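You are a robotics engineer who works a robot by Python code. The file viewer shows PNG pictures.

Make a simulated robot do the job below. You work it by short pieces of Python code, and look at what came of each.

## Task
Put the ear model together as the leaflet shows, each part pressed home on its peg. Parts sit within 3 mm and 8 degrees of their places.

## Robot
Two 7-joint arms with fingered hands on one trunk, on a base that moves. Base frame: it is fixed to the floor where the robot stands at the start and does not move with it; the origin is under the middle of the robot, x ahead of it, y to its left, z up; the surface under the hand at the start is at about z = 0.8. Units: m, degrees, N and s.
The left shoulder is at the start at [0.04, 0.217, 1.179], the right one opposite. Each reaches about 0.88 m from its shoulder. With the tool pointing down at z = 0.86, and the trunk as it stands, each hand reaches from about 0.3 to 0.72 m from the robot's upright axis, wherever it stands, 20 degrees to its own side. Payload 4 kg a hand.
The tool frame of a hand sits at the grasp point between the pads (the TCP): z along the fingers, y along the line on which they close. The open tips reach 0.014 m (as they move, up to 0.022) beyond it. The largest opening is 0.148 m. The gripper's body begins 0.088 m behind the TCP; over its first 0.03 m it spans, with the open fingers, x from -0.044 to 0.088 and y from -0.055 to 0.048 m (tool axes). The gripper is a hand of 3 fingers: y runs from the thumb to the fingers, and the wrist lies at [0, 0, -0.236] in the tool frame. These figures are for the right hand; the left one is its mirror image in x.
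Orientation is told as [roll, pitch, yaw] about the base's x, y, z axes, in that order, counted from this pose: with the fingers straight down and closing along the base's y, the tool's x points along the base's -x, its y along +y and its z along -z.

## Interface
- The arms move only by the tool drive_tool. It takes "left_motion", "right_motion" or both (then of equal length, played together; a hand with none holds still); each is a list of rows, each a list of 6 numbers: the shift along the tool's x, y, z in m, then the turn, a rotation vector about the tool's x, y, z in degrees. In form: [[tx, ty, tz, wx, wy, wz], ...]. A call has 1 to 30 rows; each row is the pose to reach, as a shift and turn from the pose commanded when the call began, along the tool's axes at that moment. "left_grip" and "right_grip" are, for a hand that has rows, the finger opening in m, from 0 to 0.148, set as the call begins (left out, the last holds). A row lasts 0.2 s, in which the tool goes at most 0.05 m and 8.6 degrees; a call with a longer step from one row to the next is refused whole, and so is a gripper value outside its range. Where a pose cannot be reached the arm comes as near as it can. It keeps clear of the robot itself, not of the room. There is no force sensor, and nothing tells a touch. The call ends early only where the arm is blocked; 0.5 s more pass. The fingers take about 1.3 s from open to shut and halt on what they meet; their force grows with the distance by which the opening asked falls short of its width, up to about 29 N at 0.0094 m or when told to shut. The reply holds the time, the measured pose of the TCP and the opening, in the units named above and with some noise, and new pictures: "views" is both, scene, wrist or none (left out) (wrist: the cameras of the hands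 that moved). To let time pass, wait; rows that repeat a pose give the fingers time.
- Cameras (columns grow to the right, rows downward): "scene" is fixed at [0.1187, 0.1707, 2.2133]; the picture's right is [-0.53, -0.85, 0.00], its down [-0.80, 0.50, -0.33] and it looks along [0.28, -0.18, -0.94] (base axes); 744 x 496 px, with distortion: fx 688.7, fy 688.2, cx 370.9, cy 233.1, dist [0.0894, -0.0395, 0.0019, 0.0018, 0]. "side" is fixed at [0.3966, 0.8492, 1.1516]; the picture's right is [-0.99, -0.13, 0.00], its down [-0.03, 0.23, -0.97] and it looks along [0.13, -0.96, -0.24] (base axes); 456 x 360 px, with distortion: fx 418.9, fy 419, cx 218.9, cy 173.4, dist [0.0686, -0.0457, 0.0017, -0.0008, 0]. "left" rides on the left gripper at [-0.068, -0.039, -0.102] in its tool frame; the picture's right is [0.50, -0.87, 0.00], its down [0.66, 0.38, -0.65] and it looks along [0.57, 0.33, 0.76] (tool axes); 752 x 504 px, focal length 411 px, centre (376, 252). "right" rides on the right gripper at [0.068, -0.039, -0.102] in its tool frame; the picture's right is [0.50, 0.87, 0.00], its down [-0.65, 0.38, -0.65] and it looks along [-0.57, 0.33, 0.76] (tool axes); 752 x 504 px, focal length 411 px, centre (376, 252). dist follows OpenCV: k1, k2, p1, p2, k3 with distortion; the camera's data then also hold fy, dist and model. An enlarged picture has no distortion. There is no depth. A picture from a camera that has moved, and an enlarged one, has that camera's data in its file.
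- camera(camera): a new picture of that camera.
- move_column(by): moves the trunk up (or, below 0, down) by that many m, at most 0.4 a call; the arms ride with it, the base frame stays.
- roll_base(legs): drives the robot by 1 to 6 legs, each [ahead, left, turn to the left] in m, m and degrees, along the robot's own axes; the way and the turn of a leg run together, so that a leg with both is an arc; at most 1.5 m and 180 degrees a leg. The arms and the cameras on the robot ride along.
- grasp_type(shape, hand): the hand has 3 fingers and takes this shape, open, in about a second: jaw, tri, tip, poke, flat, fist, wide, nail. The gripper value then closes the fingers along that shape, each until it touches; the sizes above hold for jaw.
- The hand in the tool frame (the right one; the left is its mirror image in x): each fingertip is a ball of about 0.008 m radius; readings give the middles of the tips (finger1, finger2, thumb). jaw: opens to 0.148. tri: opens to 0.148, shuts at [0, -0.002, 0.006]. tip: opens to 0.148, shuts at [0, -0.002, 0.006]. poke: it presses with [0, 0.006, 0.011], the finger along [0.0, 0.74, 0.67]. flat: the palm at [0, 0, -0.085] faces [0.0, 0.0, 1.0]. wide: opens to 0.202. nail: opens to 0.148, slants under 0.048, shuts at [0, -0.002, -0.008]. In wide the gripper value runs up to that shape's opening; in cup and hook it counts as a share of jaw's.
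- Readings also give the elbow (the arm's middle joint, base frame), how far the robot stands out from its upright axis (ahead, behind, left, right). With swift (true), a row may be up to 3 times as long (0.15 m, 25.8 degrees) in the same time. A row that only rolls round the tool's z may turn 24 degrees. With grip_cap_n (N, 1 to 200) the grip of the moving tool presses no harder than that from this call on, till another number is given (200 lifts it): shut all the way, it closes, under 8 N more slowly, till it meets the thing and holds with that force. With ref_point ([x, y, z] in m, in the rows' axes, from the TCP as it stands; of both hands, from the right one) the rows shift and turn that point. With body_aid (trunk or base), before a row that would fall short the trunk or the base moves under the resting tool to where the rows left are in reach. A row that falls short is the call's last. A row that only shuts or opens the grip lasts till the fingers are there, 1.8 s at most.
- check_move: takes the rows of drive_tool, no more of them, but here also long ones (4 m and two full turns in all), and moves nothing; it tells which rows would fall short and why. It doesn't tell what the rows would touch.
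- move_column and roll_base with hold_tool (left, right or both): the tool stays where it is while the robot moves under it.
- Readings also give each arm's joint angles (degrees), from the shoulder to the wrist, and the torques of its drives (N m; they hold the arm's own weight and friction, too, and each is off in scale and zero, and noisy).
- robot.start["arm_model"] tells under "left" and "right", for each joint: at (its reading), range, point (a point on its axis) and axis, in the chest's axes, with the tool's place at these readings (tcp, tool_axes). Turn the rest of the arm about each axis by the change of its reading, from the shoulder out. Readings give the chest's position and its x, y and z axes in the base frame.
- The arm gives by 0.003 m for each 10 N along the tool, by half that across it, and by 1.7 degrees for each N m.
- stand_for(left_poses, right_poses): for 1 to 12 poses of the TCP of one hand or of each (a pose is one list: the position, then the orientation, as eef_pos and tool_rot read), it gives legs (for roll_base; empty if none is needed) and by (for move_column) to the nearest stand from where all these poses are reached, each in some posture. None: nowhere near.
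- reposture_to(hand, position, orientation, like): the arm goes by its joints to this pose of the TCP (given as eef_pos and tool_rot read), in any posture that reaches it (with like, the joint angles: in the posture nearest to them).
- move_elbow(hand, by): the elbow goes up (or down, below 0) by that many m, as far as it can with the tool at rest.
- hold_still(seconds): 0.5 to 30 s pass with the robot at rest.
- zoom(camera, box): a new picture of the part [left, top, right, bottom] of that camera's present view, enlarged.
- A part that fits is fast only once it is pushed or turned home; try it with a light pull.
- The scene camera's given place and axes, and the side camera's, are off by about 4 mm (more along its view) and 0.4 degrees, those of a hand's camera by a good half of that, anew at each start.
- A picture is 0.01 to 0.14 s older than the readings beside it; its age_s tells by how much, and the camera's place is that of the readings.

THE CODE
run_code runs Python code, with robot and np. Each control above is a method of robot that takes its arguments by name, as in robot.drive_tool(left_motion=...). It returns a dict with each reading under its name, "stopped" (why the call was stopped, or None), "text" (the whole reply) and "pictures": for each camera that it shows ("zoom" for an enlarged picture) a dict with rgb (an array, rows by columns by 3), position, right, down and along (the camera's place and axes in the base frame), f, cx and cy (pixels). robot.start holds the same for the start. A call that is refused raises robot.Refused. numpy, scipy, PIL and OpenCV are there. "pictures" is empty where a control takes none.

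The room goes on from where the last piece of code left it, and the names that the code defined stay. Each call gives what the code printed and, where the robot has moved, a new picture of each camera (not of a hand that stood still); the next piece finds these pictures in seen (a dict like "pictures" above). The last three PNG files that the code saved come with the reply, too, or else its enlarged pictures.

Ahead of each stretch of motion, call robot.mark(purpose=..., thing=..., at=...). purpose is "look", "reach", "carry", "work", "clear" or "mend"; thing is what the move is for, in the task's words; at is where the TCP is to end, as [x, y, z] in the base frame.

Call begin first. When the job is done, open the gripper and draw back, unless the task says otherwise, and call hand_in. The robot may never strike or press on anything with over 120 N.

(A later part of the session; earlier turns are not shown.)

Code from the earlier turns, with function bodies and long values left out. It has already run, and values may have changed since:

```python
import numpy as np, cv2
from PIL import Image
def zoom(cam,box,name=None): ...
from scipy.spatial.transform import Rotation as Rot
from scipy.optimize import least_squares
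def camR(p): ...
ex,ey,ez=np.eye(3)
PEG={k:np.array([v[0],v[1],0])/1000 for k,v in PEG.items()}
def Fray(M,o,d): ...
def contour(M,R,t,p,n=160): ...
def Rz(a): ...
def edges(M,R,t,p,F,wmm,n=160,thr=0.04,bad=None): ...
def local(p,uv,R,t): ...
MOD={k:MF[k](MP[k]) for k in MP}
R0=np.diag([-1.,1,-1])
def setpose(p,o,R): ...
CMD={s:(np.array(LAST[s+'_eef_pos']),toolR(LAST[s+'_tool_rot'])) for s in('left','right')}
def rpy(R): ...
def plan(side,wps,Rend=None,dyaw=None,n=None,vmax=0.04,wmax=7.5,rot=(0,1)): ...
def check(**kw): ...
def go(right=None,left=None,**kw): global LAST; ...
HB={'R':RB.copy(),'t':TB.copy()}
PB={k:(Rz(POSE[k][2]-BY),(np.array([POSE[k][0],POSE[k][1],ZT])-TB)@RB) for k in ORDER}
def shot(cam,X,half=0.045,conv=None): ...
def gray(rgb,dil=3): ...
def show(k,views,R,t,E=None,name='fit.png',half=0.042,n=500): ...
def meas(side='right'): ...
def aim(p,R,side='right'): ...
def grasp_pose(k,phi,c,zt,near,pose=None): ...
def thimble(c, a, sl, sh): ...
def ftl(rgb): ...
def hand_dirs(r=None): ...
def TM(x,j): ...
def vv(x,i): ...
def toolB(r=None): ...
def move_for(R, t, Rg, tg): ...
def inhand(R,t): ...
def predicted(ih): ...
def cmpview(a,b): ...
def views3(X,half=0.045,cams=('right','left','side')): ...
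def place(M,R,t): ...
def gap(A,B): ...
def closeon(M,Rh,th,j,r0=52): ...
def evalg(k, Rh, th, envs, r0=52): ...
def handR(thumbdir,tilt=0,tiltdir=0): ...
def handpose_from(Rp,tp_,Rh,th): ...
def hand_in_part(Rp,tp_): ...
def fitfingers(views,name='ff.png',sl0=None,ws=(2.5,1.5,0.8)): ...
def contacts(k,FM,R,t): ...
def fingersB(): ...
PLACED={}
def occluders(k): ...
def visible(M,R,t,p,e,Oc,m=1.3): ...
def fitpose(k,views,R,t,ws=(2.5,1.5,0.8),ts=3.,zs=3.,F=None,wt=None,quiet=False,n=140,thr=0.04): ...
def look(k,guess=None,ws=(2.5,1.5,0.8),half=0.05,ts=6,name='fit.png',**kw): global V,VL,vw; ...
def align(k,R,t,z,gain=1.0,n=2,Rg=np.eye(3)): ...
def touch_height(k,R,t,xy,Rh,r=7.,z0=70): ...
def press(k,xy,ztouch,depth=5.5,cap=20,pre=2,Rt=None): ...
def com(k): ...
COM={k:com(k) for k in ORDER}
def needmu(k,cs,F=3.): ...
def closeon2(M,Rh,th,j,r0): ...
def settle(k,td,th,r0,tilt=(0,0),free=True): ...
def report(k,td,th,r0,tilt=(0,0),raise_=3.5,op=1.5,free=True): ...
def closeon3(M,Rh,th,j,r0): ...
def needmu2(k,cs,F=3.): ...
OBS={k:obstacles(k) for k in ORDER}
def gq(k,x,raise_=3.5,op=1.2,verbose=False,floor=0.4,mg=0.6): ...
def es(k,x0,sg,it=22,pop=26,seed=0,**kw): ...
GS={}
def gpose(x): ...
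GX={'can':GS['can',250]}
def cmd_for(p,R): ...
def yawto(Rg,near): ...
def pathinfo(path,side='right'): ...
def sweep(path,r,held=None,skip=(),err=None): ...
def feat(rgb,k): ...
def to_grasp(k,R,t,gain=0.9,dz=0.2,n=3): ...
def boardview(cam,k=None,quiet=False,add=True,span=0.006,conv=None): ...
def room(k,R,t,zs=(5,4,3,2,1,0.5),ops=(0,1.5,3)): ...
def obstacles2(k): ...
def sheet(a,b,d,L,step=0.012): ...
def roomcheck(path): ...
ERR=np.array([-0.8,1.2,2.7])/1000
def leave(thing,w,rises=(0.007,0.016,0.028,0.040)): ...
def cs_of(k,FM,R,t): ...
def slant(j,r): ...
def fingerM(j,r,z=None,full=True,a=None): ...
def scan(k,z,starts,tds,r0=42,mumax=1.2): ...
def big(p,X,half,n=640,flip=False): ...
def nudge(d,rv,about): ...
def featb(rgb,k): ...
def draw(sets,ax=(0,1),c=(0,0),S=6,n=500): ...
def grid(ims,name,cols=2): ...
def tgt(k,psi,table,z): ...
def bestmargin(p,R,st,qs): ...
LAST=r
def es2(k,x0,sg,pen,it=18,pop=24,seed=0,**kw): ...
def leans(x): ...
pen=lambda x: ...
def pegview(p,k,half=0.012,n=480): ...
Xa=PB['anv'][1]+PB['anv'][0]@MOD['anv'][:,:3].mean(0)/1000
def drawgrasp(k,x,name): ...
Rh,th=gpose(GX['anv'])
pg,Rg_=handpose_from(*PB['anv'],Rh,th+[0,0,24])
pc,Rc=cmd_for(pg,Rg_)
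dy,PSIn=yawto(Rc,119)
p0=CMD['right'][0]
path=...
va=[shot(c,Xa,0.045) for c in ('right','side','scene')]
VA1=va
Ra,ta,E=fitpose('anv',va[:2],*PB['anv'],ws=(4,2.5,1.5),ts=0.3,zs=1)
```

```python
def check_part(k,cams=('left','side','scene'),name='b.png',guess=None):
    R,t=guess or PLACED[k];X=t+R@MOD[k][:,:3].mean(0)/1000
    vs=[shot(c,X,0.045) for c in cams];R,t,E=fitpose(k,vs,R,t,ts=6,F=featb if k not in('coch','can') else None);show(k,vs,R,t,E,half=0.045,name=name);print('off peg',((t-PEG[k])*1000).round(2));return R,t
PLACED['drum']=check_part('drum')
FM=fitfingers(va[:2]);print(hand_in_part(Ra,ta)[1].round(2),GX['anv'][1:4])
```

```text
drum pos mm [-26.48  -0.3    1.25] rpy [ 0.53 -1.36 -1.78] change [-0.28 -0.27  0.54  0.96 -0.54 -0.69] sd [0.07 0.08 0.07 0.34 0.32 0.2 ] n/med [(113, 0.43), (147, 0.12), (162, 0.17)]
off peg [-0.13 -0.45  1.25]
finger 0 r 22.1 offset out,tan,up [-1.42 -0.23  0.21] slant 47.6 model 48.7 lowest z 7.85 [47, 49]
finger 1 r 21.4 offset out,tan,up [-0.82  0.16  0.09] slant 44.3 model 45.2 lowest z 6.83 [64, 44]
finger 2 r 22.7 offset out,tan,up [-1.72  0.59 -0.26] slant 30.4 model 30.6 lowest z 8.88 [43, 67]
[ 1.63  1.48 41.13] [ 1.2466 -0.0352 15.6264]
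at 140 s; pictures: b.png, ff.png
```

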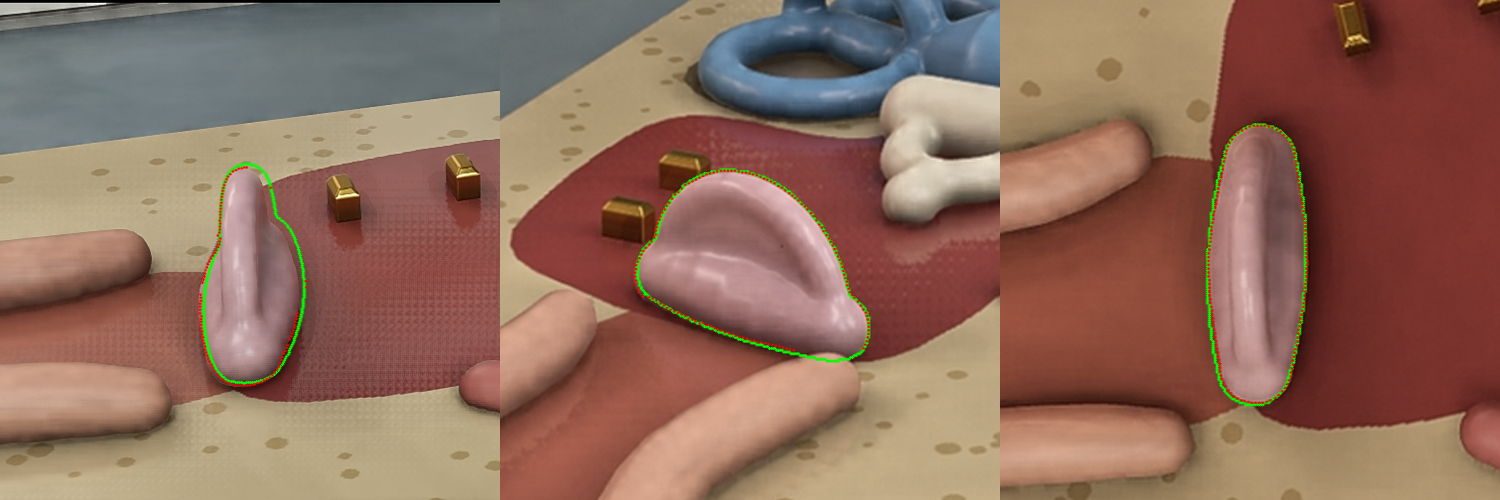

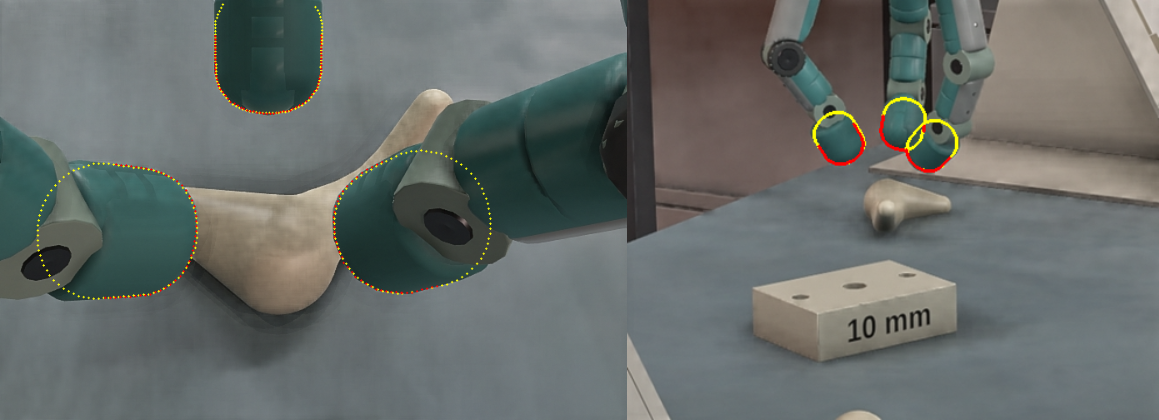

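```python
VL=boardview('left',add=False)
PLACED['drum']=check_part('drum')
Ra0=Rz(-66.1)
r=to_grasp('anv',Ra0,ta,gain=1.0,dz=0.6,n=3)
va=[shot(c,Xa,0.045) for c in ('right','side')];VA2=va
Ra,ta,E=fitpose('anv',va,Ra0,ta,ws=(2.5,1.5,1),ts=0.3,zs=1)
show('anv',va,Ra,ta,E,half=0.045,name='a.png')
print(hand_in_part(Ra,ta)[1].round(2),GX['anv'][1:4])
FM=fitfingers(va);contacts('anv',FM,Ra,ta)
```

```text
left dots 99 of 106 res px 0.05 sd [0.03 0.03 0.02] vs model mm [1.54 1.12 0.43] deg [-0.09  0.08 -0.  ]
drum pos mm [-26.42  -0.01   0.8 ] rpy [-0.12  0.95 -1.03] change [ 0.06  0.29 -0.45 -0.59  2.32  0.75] sd [0.05 0.07 0.07 0.28 0.31 0.16] n/med [(153, 0.13), (150, 0.13), (163, 0.15)]
off peg [-0.07 -0.16  0.8 ]
step [  0.3159   1.6708 -24.8979]
t 141.4 stopped None chest z 1.2888
right pos [ 0.6779 -0.5098  0.8203] rot [0.2, 1.7, 119.3] -cmd mm [-3.   3.3  5.7] w 0.028 q [63.8, 61.0, -95.8, 53.2, -103.6, 69.2, -32.2] tau [14.15, 8.63, 4.87, -1.56, -0.06, -0.23, -0.01] elbow [0.4285, -0.5403, 1.1976]
   tips r [22.1 21.4 22.7] z [6.  5.8 5.2] dir [ 30.4 150.3 -89. ]
anv pos mm [501.6  333.04 -18.52] rpy [ -0.1    0.04 -66.37] change [ 1.34 -0.56  0.57 -0.01  0.11 -0.27] sd [0.14 0.09 0.11 0.27 0.24 0.24] n/med [(119, 0.1), (93, 0.53)]
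[ 1.49 -2.42 16.95] [ 1.2466 -0.0352 15.6264]
finger 0 r 22.1 offset out,tan,up [0.25 0.68 2.18] slant 46.8 model 48.7 lowest z -13.67 [50, 27]
finger 1 r 21.4 offset out,tan,up [-1.85  1.3   0.44] slant 43.6 model 45.2 lowest z -16.25 [57, 56]
finger 2 r 22.7 offset out,tan,up [-0.34  0.88  0.4 ] slant 27.1 model 30.6 lowest z -13.83 [15, 68]
   gap 3.34 up angle 27.3 lowest in part 4.9
   gap 4.36 up angle 21.2 lowest in part 2.2
   gap 4.6 up angle 20.6 lowest in part 4.6
at 141 s; pictures: scene, right, side, b.png, a.png, ff.png
```

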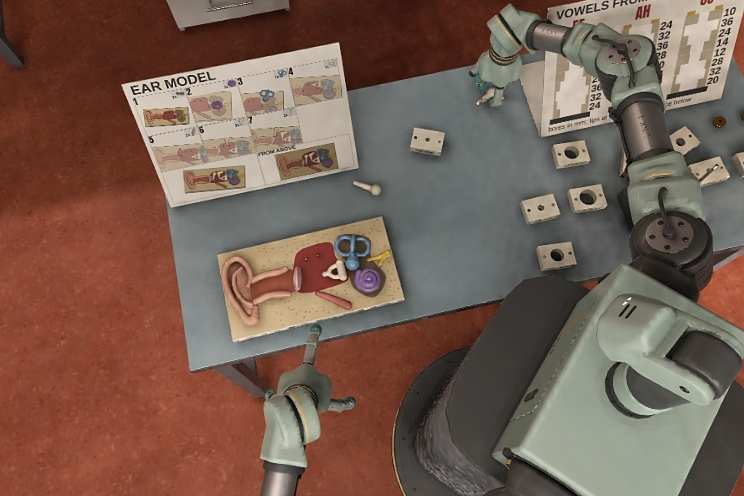

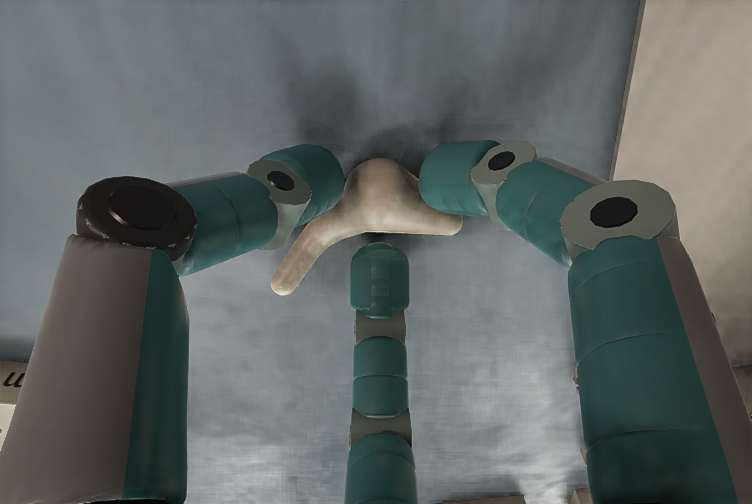

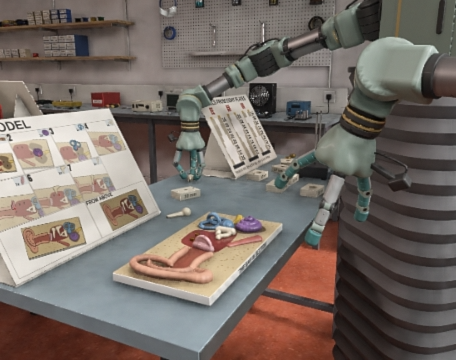

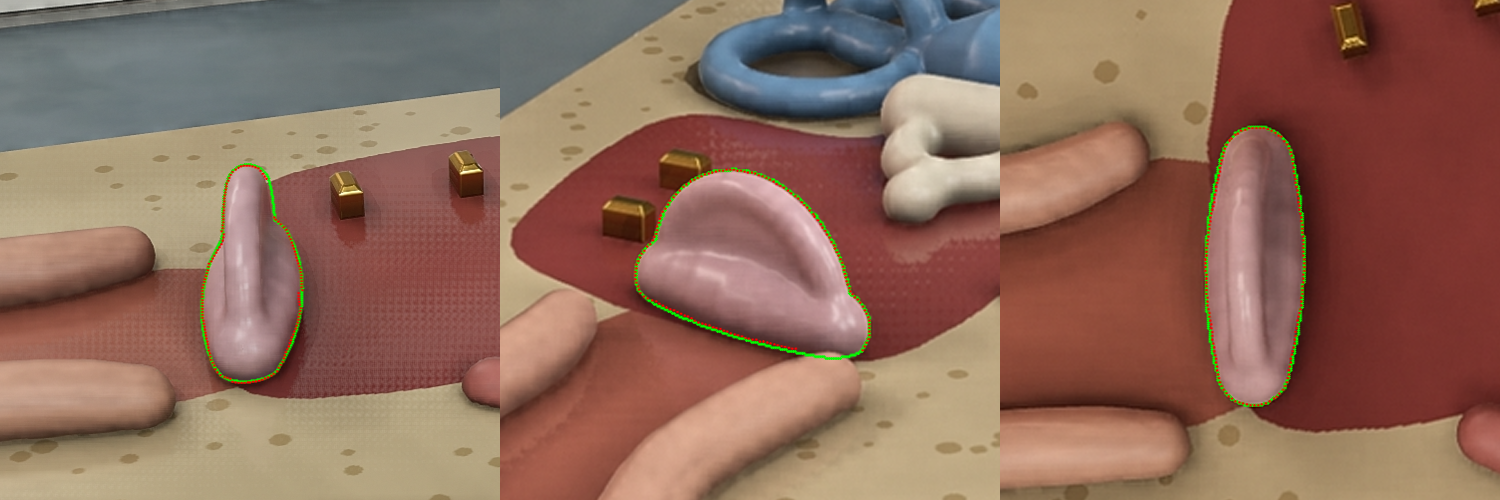

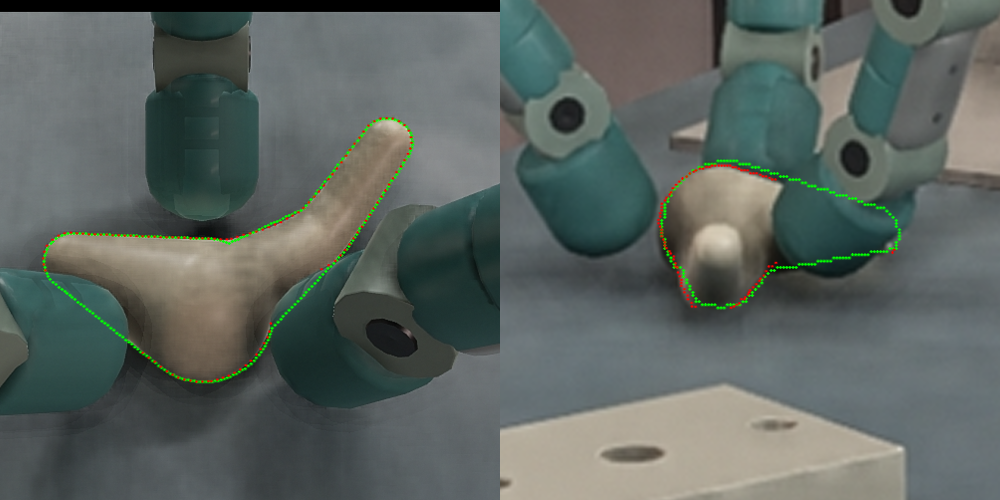

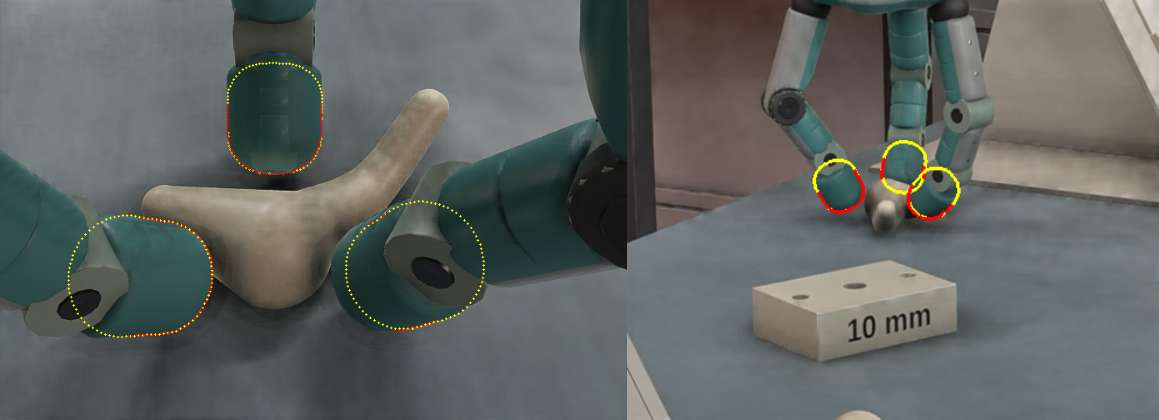

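```python
def camtool(p,r):
    pb,Rb=toolB(r);return Rb.T@(p['position']-pb),Rb.T@camR(p)
rh=dict(right_eef_pos=[0.679,-0.5127,0.8439],right_tool_rot=[0.1,1.8,119.3])
print(camtool(VA1[0],rh)[0]*1000,camtool(VA2[0],LAST)[0]*1000)
def thimbles(offs,r=None):
    tips=np.array((r or LAST)['right_fingertips'])*1000*[-1,1,-1];A=np.arctan2(tips[:,1],tips[:,0]);out=[]
    for j in range(3):
        o_=np.array([np.cos(A[j]),np.sin(A[j]),0]);tg=np.array([-o_[1],o_[0],0]);x=offs[j]
        out.append(thimble(tips[j]+[0,0,100]+x[0]*o_+x[1]*tg+x[2]*ez,A[j],x[3],[1.8,2.7,10.2,7.9]))
    return out
def fedges(M,Rh,T,p,F,w):
    e=edges(M,Rh,T,p,F,w,80,thr=0.07);b=M[:16,:3].mean(0);u3=(M[-16:,:3].mean(0)-b)
    if len(e):
        o,d=local(p,e,Rh,T);C=M[None,:,:3]-o[:,None];dd=np.linalg.norm(np.cross(C,d[:,None]),axis=-1);i=dd.argmin(1)
        tt=(C[np.arange(len(e)),i]*d).sum(1);hit=o+d*tt[:,None];e=e[(hit-b)@u3/8<7]
    return e
def jointfit(k,views,R,t,TH,zs=0.4,ts=0.3,ws=(3,2,1.2,0.8),F=None,name='a.png',half=0.045):
    # views[0]: right hand camera; hand (fingers+camera) may shift by d; part pose free
    pb,Rb=toolB();Rh=Rb@R0;T0=pb-Rh@[0,0,0.1];M=MOD[k];Fp=[(F or feat)(p['rgb'],k) for p in views];Ft=[ftl(p['rgb']) for p in views];x=np.zeros(9);o0=views[0]['position'].copy();Rc0=camR(views[0])
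    def st(x): return Rot.from_rotvec(np.radians(x[3:6])).as_matrix()@R,t+x[:3]/1000,T0+x[6:]/1000,[setpose(views[0],o0+x[6:]/1000,Rc0)]+views[1:]
    for w in ws:
        R_,t_,T,vs=st(x);Oc=np.vstack([f+np.r_[x[6:],0] for f in fingersB()])
        E=[visible(M,R_,t_,p,edges(M,R_,t_,p,f_,w,140,0.04),Oc) for p,f_ in zip(vs,Fp)]
        EF=[[fedges(m,Rh,T,p,f_,w) for m in TH] for p,f_ in zip(vs[1:],Ft[1:])]
        def f(x,det=False):
            R_,t_,T,vs=st(x);r=[Fray(M,*local(p,e,R_,t_)) if len(e) else np.zeros(0) for p,e in zip(vs,E)]
            r+=[Fray(m,*local(p,e,Rh,T)) for p,es_ in zip(vs[1:],EF) for m,e in zip(TH,es_) if len(e)]
            if det: return r
            a=np.concatenate(r);return np.r_[a/0.25/(1+(a/0.35)**2)**.4,x[2]/zs*2,x[3:5]/ts*2,x[:2]/3,x[5]/8,x[6:]/1.0]
        jac=lambda x:np.stack([(f(x+np.eye(9)[i]*0.02)-f(x-np.eye(9)[i]*0.02))/0.04 for i in range(9)],1)
        x=least_squares(f,x,jac=jac,max_nfev=8).x
    R_,t_,T,vs=st(x);print('part change',x[:6].round(2),'hand shift',x[6:].round(2),[(len(a),float(np.median(np.abs(a)).round(2))) for a in f(x,True) if len(a)])
    vv_=[]
    for p in vs:
        im=np.asarray(p['rgb']).copy()
        for m in TH:
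            for q in contour(m,Rh,T,p,80)[0]: cv2.circle(im,tuple(q.astype(int)),1,(255,255,0),-1)
        vv_.append(dict(p,rgb=im))
    show(k,vv_,R_,t_,E,half=half,name=name)
    d=x[6:]/1000
    # returned in the frame of the readings (hand where it reads)
    return R_,t_-d,[place(m,Rh,T0*1000) for m in TH]
offs=[[-1.42,-0.23,0.21,47.6],[-0.82,0.16,0.09,44.3],[-1.72,0.59,-0.26,30.4]]
Ra,ta,FM=jointfit('anv',VA2,Rz(-66.1),np.array([0.50026,0.3336,-0.0191]),thimbles(offs))
print(hand_in_part(Ra,ta)[1].round(2),GX['anv'][1:4]);contacts('anv',FM,Ra,ta)
```

```text
[  63.8543  -38.4317 -102.199 ] [  64.8943  -37.5691 -102.3473]
part change [ 1.29  0.13  0.06 -0.03  0.12 -0.61] hand shift [-0.09  1.25  0.29] [(117, 0.09), (90, 0.35), (21, 0.43), (57, 0.19), (67, 0.16)]
[ 0.97 -2.23 17.76] [ 1.2466 -0.0352 15.6264]
   gap 1.46 up angle 26.3 lowest in part 3.6
   gap 4.62 up angle 28.2 lowest in part 2.6
   gap 3.8 up angle 21.6 lowest in part 4.5
at 141 s; pictures: a.png
```

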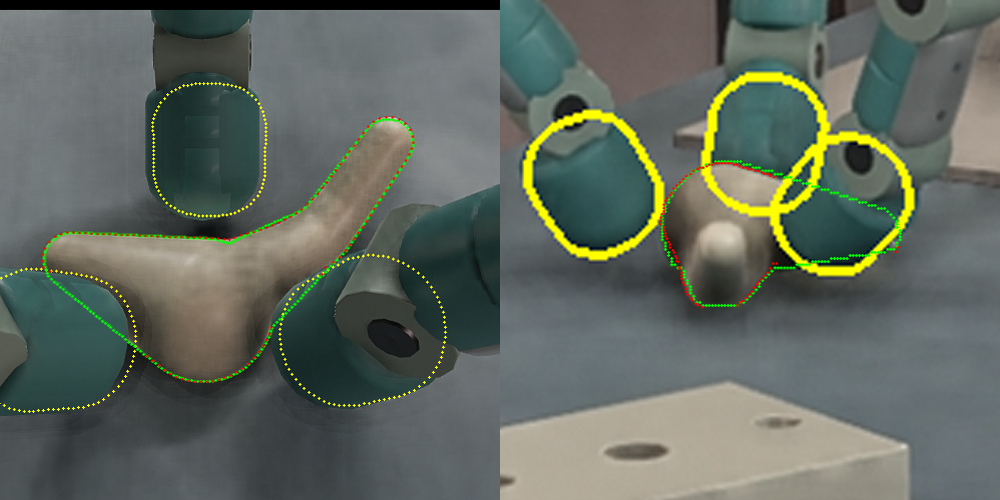

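```python
CT=camtool(VA1[0],rh)
def tied(p,ct=None):
    pb,Rb=toolB();ct=ct or CT;return setpose(p,pb+Rb@ct[0],Rb@ct[1])
Ra,ta,FM=jointfit('anv',[tied(VA2[0]),VA2[1]],Rz(-66.1),np.array([0.50026,0.3336,-0.0191]),thimbles(offs))
print(hand_in_part(Ra,ta)[1].round(2),GX['anv'][1:4]);contacts('anv',FM,Ra,ta)
```

```text
part change [ 0.04 -0.11  0.02 -0.01  0.11 -0.63] hand shift [-0.13  1.21  0.31] [(120, 0.1), (89, 0.16), (21, 0.42), (57, 0.18), (67, 0.17)]
[ 1.26 -1.03 17.83] [ 1.2466 -0.0352 15.6264]
   gap 2.52 up angle 25.9 lowest in part 3.7
   gap 4.55 up angle 22.3 lowest in part 2.7
   gap 3.03 up angle 22.4 lowest in part 4.6
at 141 s; pictures: a.png
```

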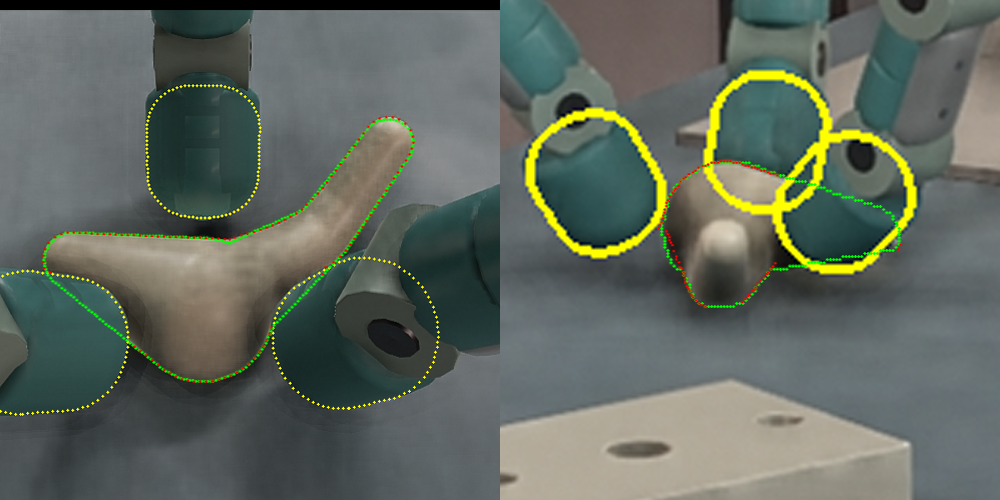

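```python
pc,Rc=CMD['right'];d=HB['R']@Ra@np.array([-0.75,0.95,-2.3])/1000
r=go([(pc+d,Rc)])
va=[tied(shot('right',Xa,0.045)),shot('side',Xa,0.045)]
TA=np.array([0.5003,0.3335,-0.0191])
Ra,ta,FM=jointfit('anv',va,Rz(-66.4),TA,thimbles(offs))
print(hand_in_part(Ra,ta)[1].round(2),GX['anv'][1:4]);contacts('anv',FM,Ra,ta);print(needmu2('anv',cs_of('anv',FM,Ra,ta)))
```

```text
t 142.1 stopped None chest z 1.2888
right pos [ 0.6801 -0.5116  0.8176] rot [0.1, 1.7, 119.3] -cmd mm [-1.6  2.4  5.3] w 0.028 q [63.3, 60.3, -95.6, 51.8, -103.1, 69.0, -33.0] tau [14.36, 8.83, 4.68, -1.18, -0.03, -0.18, -0.03] elbow [0.4311, -0.5363, 1.1938]
   tips r [22.1 21.4 22.7] z [6.  5.8 5.2] dir [ 30.4 150.3 -89. ]
part change [ 0.29  0.18 -0.1   0.01  0.12 -0.35] hand shift [-0.96  0.41 -0.65] [(130, 0.08), (87, 0.16), (16, 0.28), (64, 0.17), (67, 0.18)]
[-0.31 -0.47 14.29] [ 1.2466 -0.0352 15.6264]
   gap 1.86 up angle 15.0 lowest in part 0.1
   gap 1.9 up angle 21.7 lowest in part -0.9
   gap 3.07 up angle 13.1 lowest in part 1.1
  at [ 4.3 12.1  8.2] normal dir 97.0 up 17.0
  at [  7.5 -14.    6.1] normal dir -4.0 up 21.0
  at [-10.1  -4.8   8.8] normal dir -154.0 up 13.0
0.8339604125482212
at 142 s; pictures: scene, right, side, a.png
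```

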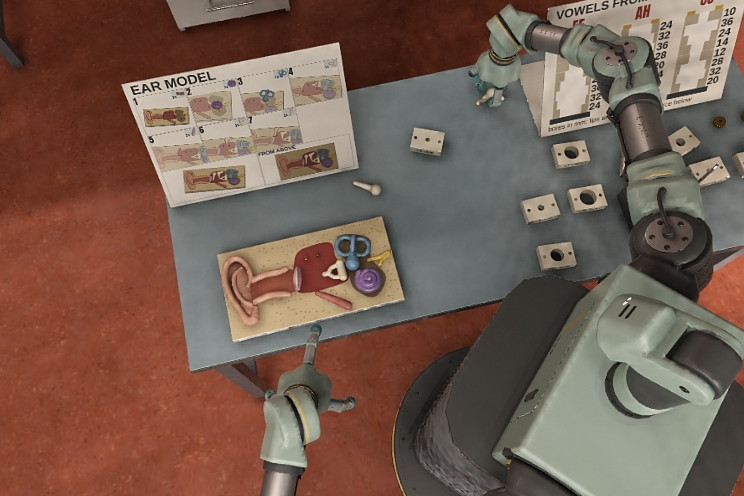

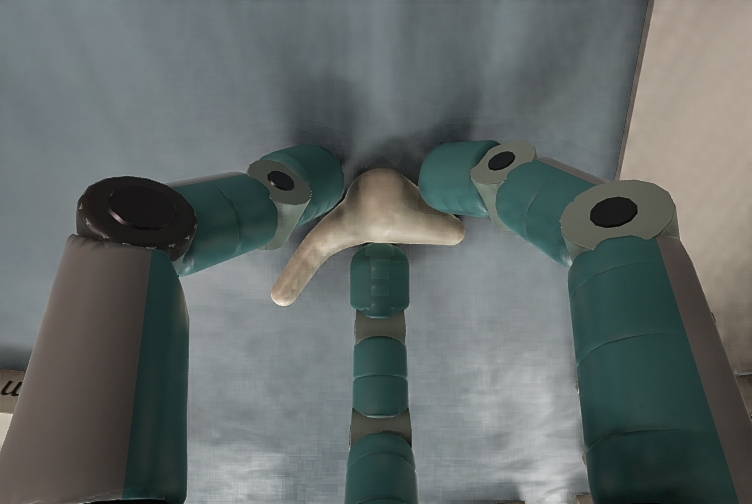

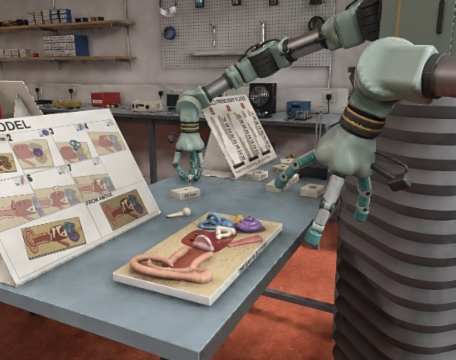

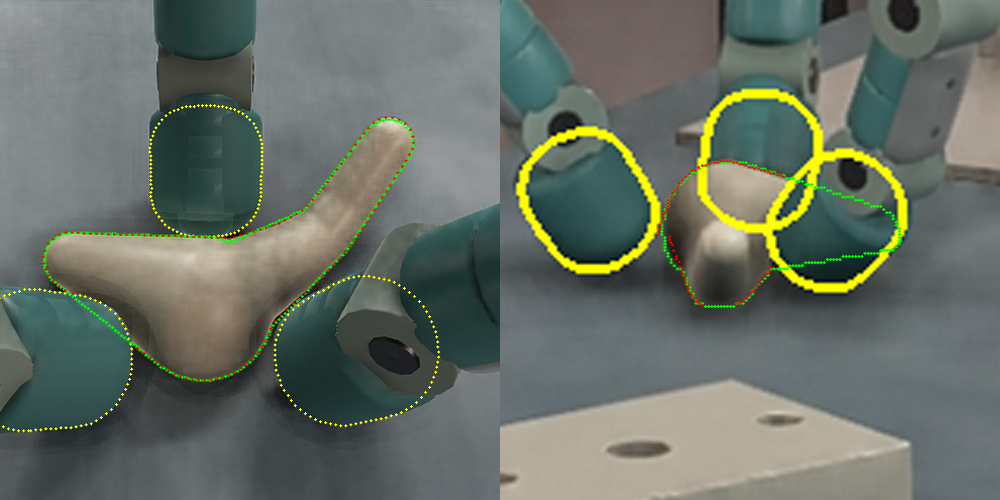

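```python
pc,Rc=CMD['right'];d=HB['R']@Ra@np.array([0.7,0.3,0.8])/1000
r=go([(pc+d,Rc)])
r=go([CMD['right']],right_grip=0.0,grip_cap_n=3)
va=[tied(shot('right',Xa,0.045)),shot('side',Xa,0.045)]
Ra,ta,FM=jointfit('anv',va,Rz(-66.4),TA,thimbles([o[:3]+[o[3]+3.5] for o in offs]),ts=3,zs=1)
print(hand_in_part(Ra,ta)[1].round(2),GX['anv'][1:4]);contacts('anv',FM,Ra,ta);print(needmu2('anv',cs_of('anv',FM,Ra,ta)))
IH=inhand(Ra,ta)
```

```text
t 142.7 stopped None chest z 1.2888
right pos [ 0.6792 -0.5115  0.8178] rot [0.1, 1.8, 119.3] -cmd mm [-1.9  2.9  4.7] w 0.028 q [63.4, 60.5, -95.7, 52.2, -103.2, 69.0, -32.8] tau [14.74, 9.78, 4.19, -0.81, -0.14, -0.08, 0.06] elbow [0.4323, -0.5385, 1.1934]
   tips r [22.1 21.4 22.7] z [6.  5.8 5.2] dir [ 30.4 150.3 -89. ]
t 143.8 stopped None chest z 1.2888
right pos [ 0.6792 -0.5115  0.8179] rot [0.1, 1.7, 119.3] -cmd mm [-1.9  2.9  4.8] w 0.0183 q [63.5, 60.5, -95.7, 52.2, -103.2, 69.0, -32.8] tau [14.69, 10.29, 4.68, -1.02, -0.12, -0.14, 0.03] elbow [0.4323, -0.5385, 1.1934]
   tips r [16.8 17.  17.1] z [5.6 6.4 5.5] dir [ 28.1 151.5 -92. ]
part change [-1.22  0.25 -0.05 -0.68  0.57 -0.  ] hand shift [-1.31  0.9   0.67] [(109, 0.09), (73, 0.08), (15, 0.48), (61, 0.52), (67, 0.51)]
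[ 0.78  0.39 15.86] [ 1.2466 -0.0352 15.6264]
   gap -1.36 up angle 23.4 lowest in part 1.9
   gap -1.68 up angle 20.9 lowest in part -0.4
   gap -3.06 up angle 22.2 lowest in part 2.1
  at [ 3.6 11.3 10. ] normal dir 95.0 up 26.0
  at [11.1 -4.9  8.8] normal dir -46.0 up 18.0
  at [-9.4 -5.  10.5] normal dir -152.0 up 22.0
0.4595727610910146
at 144 s; pictures: scene, right, side, a.png
```

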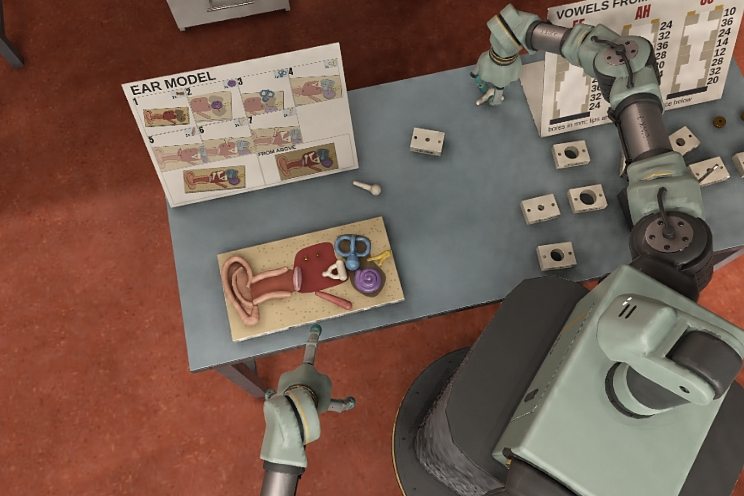

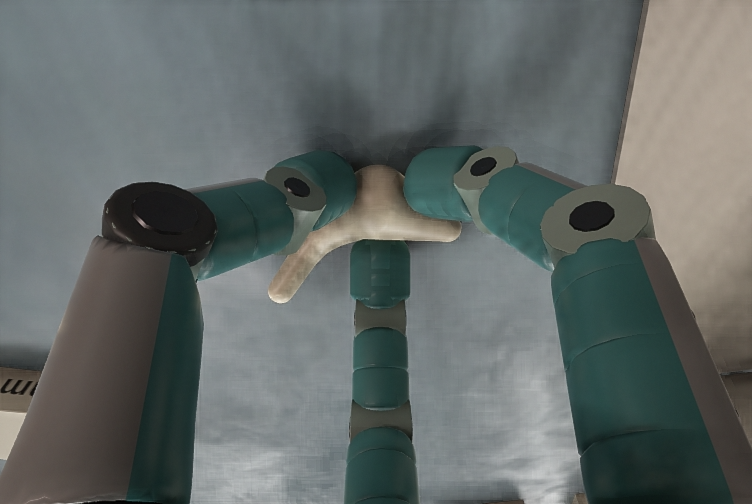

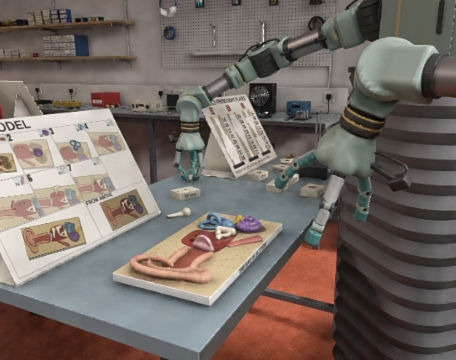

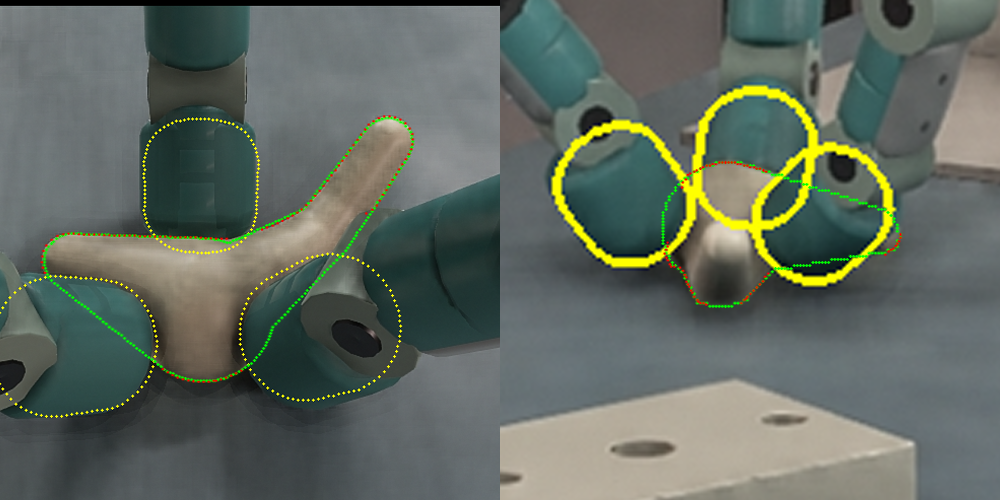

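```python
pf,Rf=handpose_from(np.eye(3),PEG['anv'],*hand_in_part(Ra,ta))
robot.mark(purpose='carry',thing='anvil',at=pf.tolist())
box=[250,130,490,320];b0=zoom('right',box)
pc,Rc=CMD['right']
r=go([(pc+[0,0.0003,0.003],Rc),(pc+[0,0.001,0.009],Rc)])
b1=zoom('right',box)
R1,t1=predicted(IH);va=[tied(shot('right',Xa+[0,0,0.009],0.045)),shot('side',Xa+[0,0,0.009],0.045)]
R1,t1,FM=jointfit('anv',va,R1,t1,thimbles([o[:3]+[o[3]+3.5] for o in offs]),ts=5,zs=2)
print(((inhand(R1,t1)[1]-IH[1])*1000).round(2),np.degrees(Rot.from_matrix(inhand(R1,t1)[0]@IH[0].T).as_rotvec()).round(1))
grid([b0['rgb'],b1['rgb']],'b.png')
```

```text
t 144.7 stopped None chest z 1.2888
right pos [ 0.681  -0.5111  0.8282] rot [0.1, 1.8, 119.3] -cmd mm [-0.1  2.3  6.1] w 0.0183 q [64.7, 61.5, -96.0, 54.1, -104.2, 70.0, -31.9] tau [14.53, 9.89, 4.68, -1.12, -0.18, 0.01, 0.0] elbow [0.4295, -0.5415, 1.1995]
   tips r [16.8 17.  17.1] z [5.6 6.4 5.5] dir [ 28.1 151.5 -92. ]
part change [-0.55 -0.59 -0.66 -0.61  0.56 -0.99] hand shift [-0.8  -0.56 -0.56] [(91, 0.1), (65, 0.14), (14, 0.75), (66, 0.7), (65, 0.4)]
[0.14 0.21 0.1 ] [-0.  -0.8  1. ]
at 145 s; pictures: scene, right, side, a.png, b.png
```

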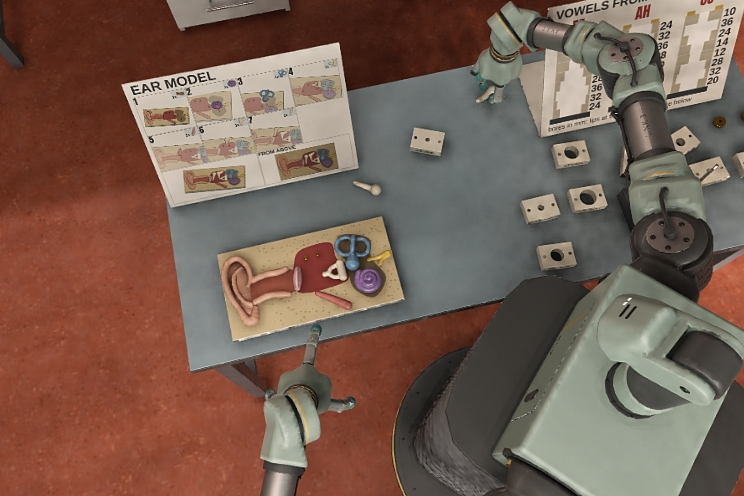

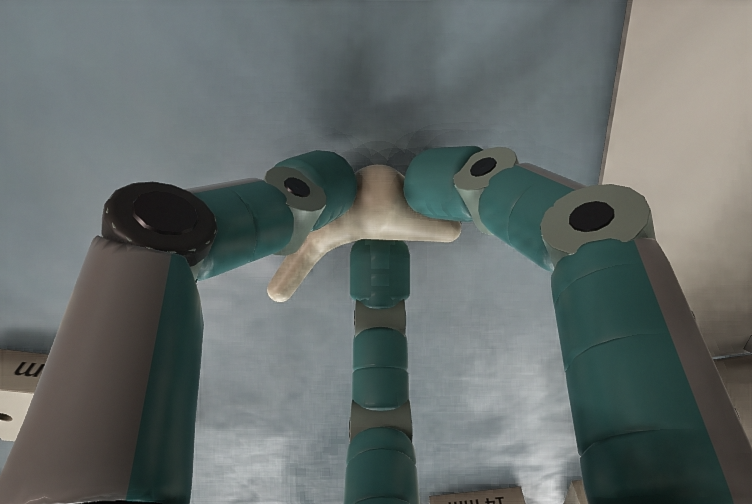

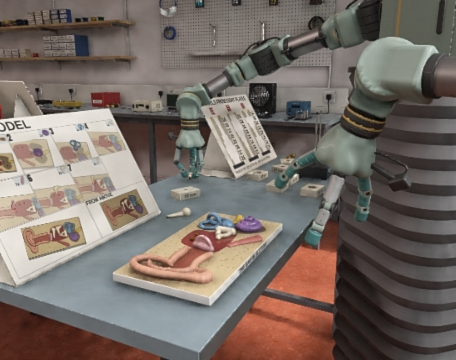

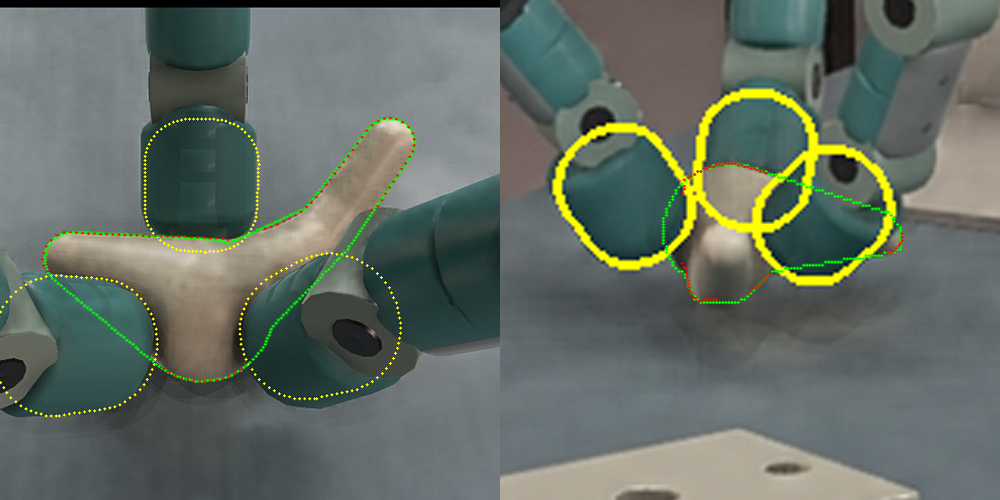

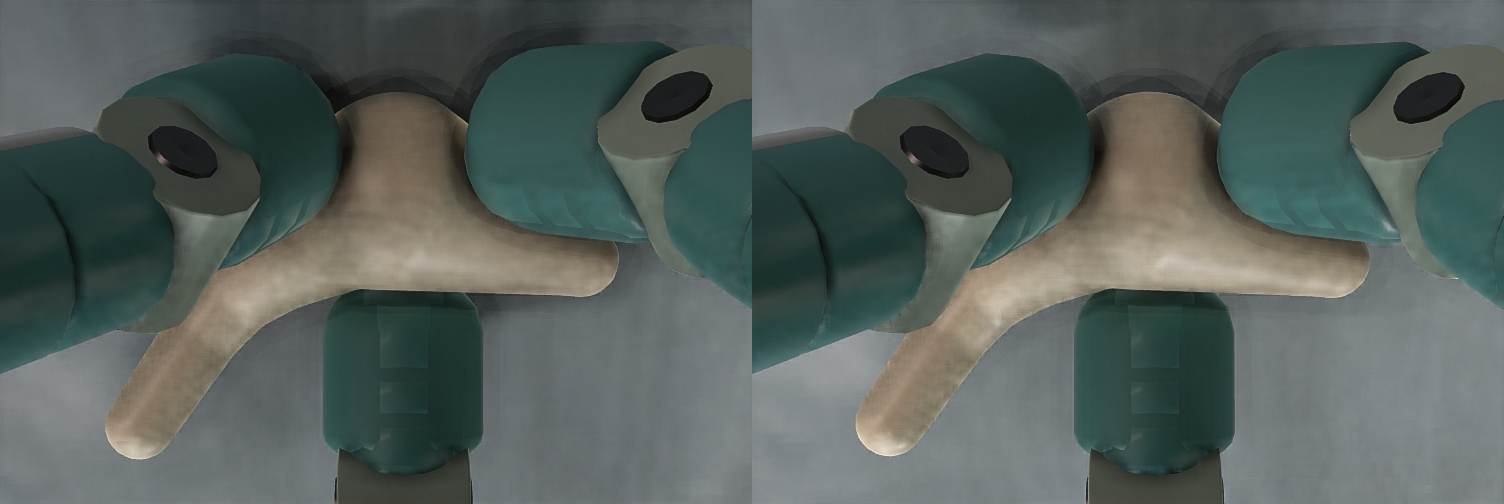

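```python
IH=inhand(R1,t1)
pc,Rc=move_for(R1,t1,np.eye(3),PEG['anv']+[0,0,0.0135]);pc=pc+[0,0,0.002];dy,PSIn=yawto(Rc,185);print(dy,PSIn,pc,rpy(Rc))
p0=CMD['right'][0]
path=plan('right',[p0+[-0.005,0.02,0.05],p0+[-0.06,0.2,0.04],pc+[0.045,-0.07,0.035],pc+[0.004,-0.002,0.03],pc],Rend=Rc,dyaw=dy,rot=(0.15,0.85),n=19)
print(len(path));pathinfo(path);sweep(path,17,held=('anv',IH),skip=('anv',));roomcheck(path);check(right=path)
print(np.round([p for p,_ in path],3))
```

```text
67.38894513311752 186.57692974224852 [0.5536 0.0288 0.8473] [  -0.1246    3.479  -173.4231]
19
max step mm 38.800000000000004 deg 6.5
clearance [107.7, 98.8, 80.4, 55.1, 32.8, 22.6, 22.4, 25.7, 37.7, 54.0, 38.0, 35.6, 43.7, 19.9, 19.0, 22.6, 18.1, 13.0, 8.8]
room mm [18, 29, 50, 75, 106, 137, 125, 95, 77, 55, 60, 76, 82, 99, 116, 131, 140, 142, 141]
every row is in reach
right fingertips at the last pose, as now bent (base frame): [[0.569, 0.025, 0.846], [0.539, 0.022, 0.844], [0.551, 0.048, 0.845]]
[[ 0.68  -0.511  0.826]
 [ 0.678 -0.501  0.835]
 [ 0.672 -0.481  0.845]
 [ 0.665 -0.45   0.852]
 [ 0.656 -0.413  0.857]
 [ 0.648 -0.375  0.861]
 [ 0.64  -0.337  0.864]
 [ 0.632 -0.299  0.866]
 [ 0.625 -0.261  0.868]
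 [ 0.617 -0.223  0.87 ]
 [ 0.61  -0.185  0.871]
 [ 0.602 -0.147  0.872]
 [ 0.594 -0.109  0.872]
 [ 0.585 -0.071  0.872]
 [ 0.576 -0.033  0.87 ]
 [ 0.567 -0.002  0.867]
 [ 0.559  0.019  0.861]
 [ 0.555  0.028  0.852]
 [ 0.554  0.029  0.847]]
at 145 s; pictures: scene, side
```

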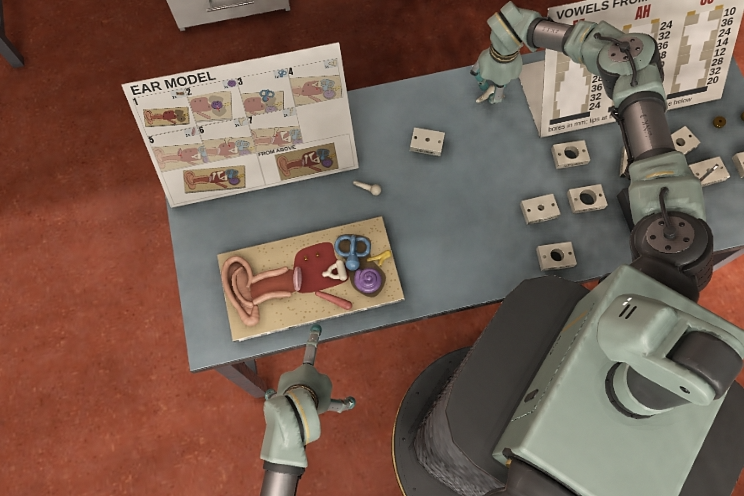

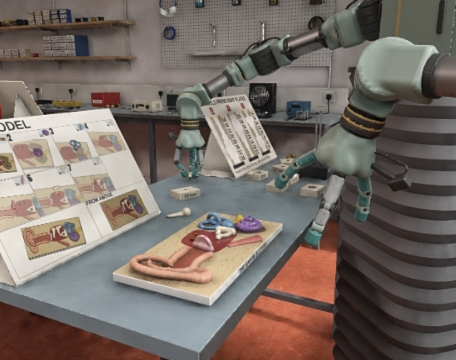

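```python
r=go(path);PSI=PSIn
R2,t2=look('anv',F=featb,ws=(4,2.5,1.5,0.8))
```

```text
t 149.8 stopped None chest z 1.2867
right pos [0.5513 0.0298 0.8499] rot [-0.3, 3.7, -173.6] -cmd mm [-2.3  1.   2.6] w 0.0183 q [76.5, 10.9, -106.0, 68.1, -122.6, 79.2, -32.9] tau [21.94, 0.47, 6.08, 0.54, -0.17, -0.12, 0.03] elbow [0.4768, -0.228, 1.1924]
   tips r [16.8 17.  17.1] z [5.6 6.4 5.5] dir [ 28.1 151.5 -92. ]
anv pos mm [25.54 40.05 12.8 ] rpy [2.26 1.83 1.13] change [-1.54 -0.29  0.72  2.15  1.37  1.36] sd [0.16 0.13 0.12 0.2  0.71 0.36] n/med [(89, 0.1), (68, 0.12), (101, 0.25)]
off peg mm [ 0.24 -1.95 12.8 ] in hand [-0.18 -2.2  15.25] turn in hand [ 0.4  2.5 -1.3] dots 44
at 150 s; pictures: scene, right, side, fit.png
```

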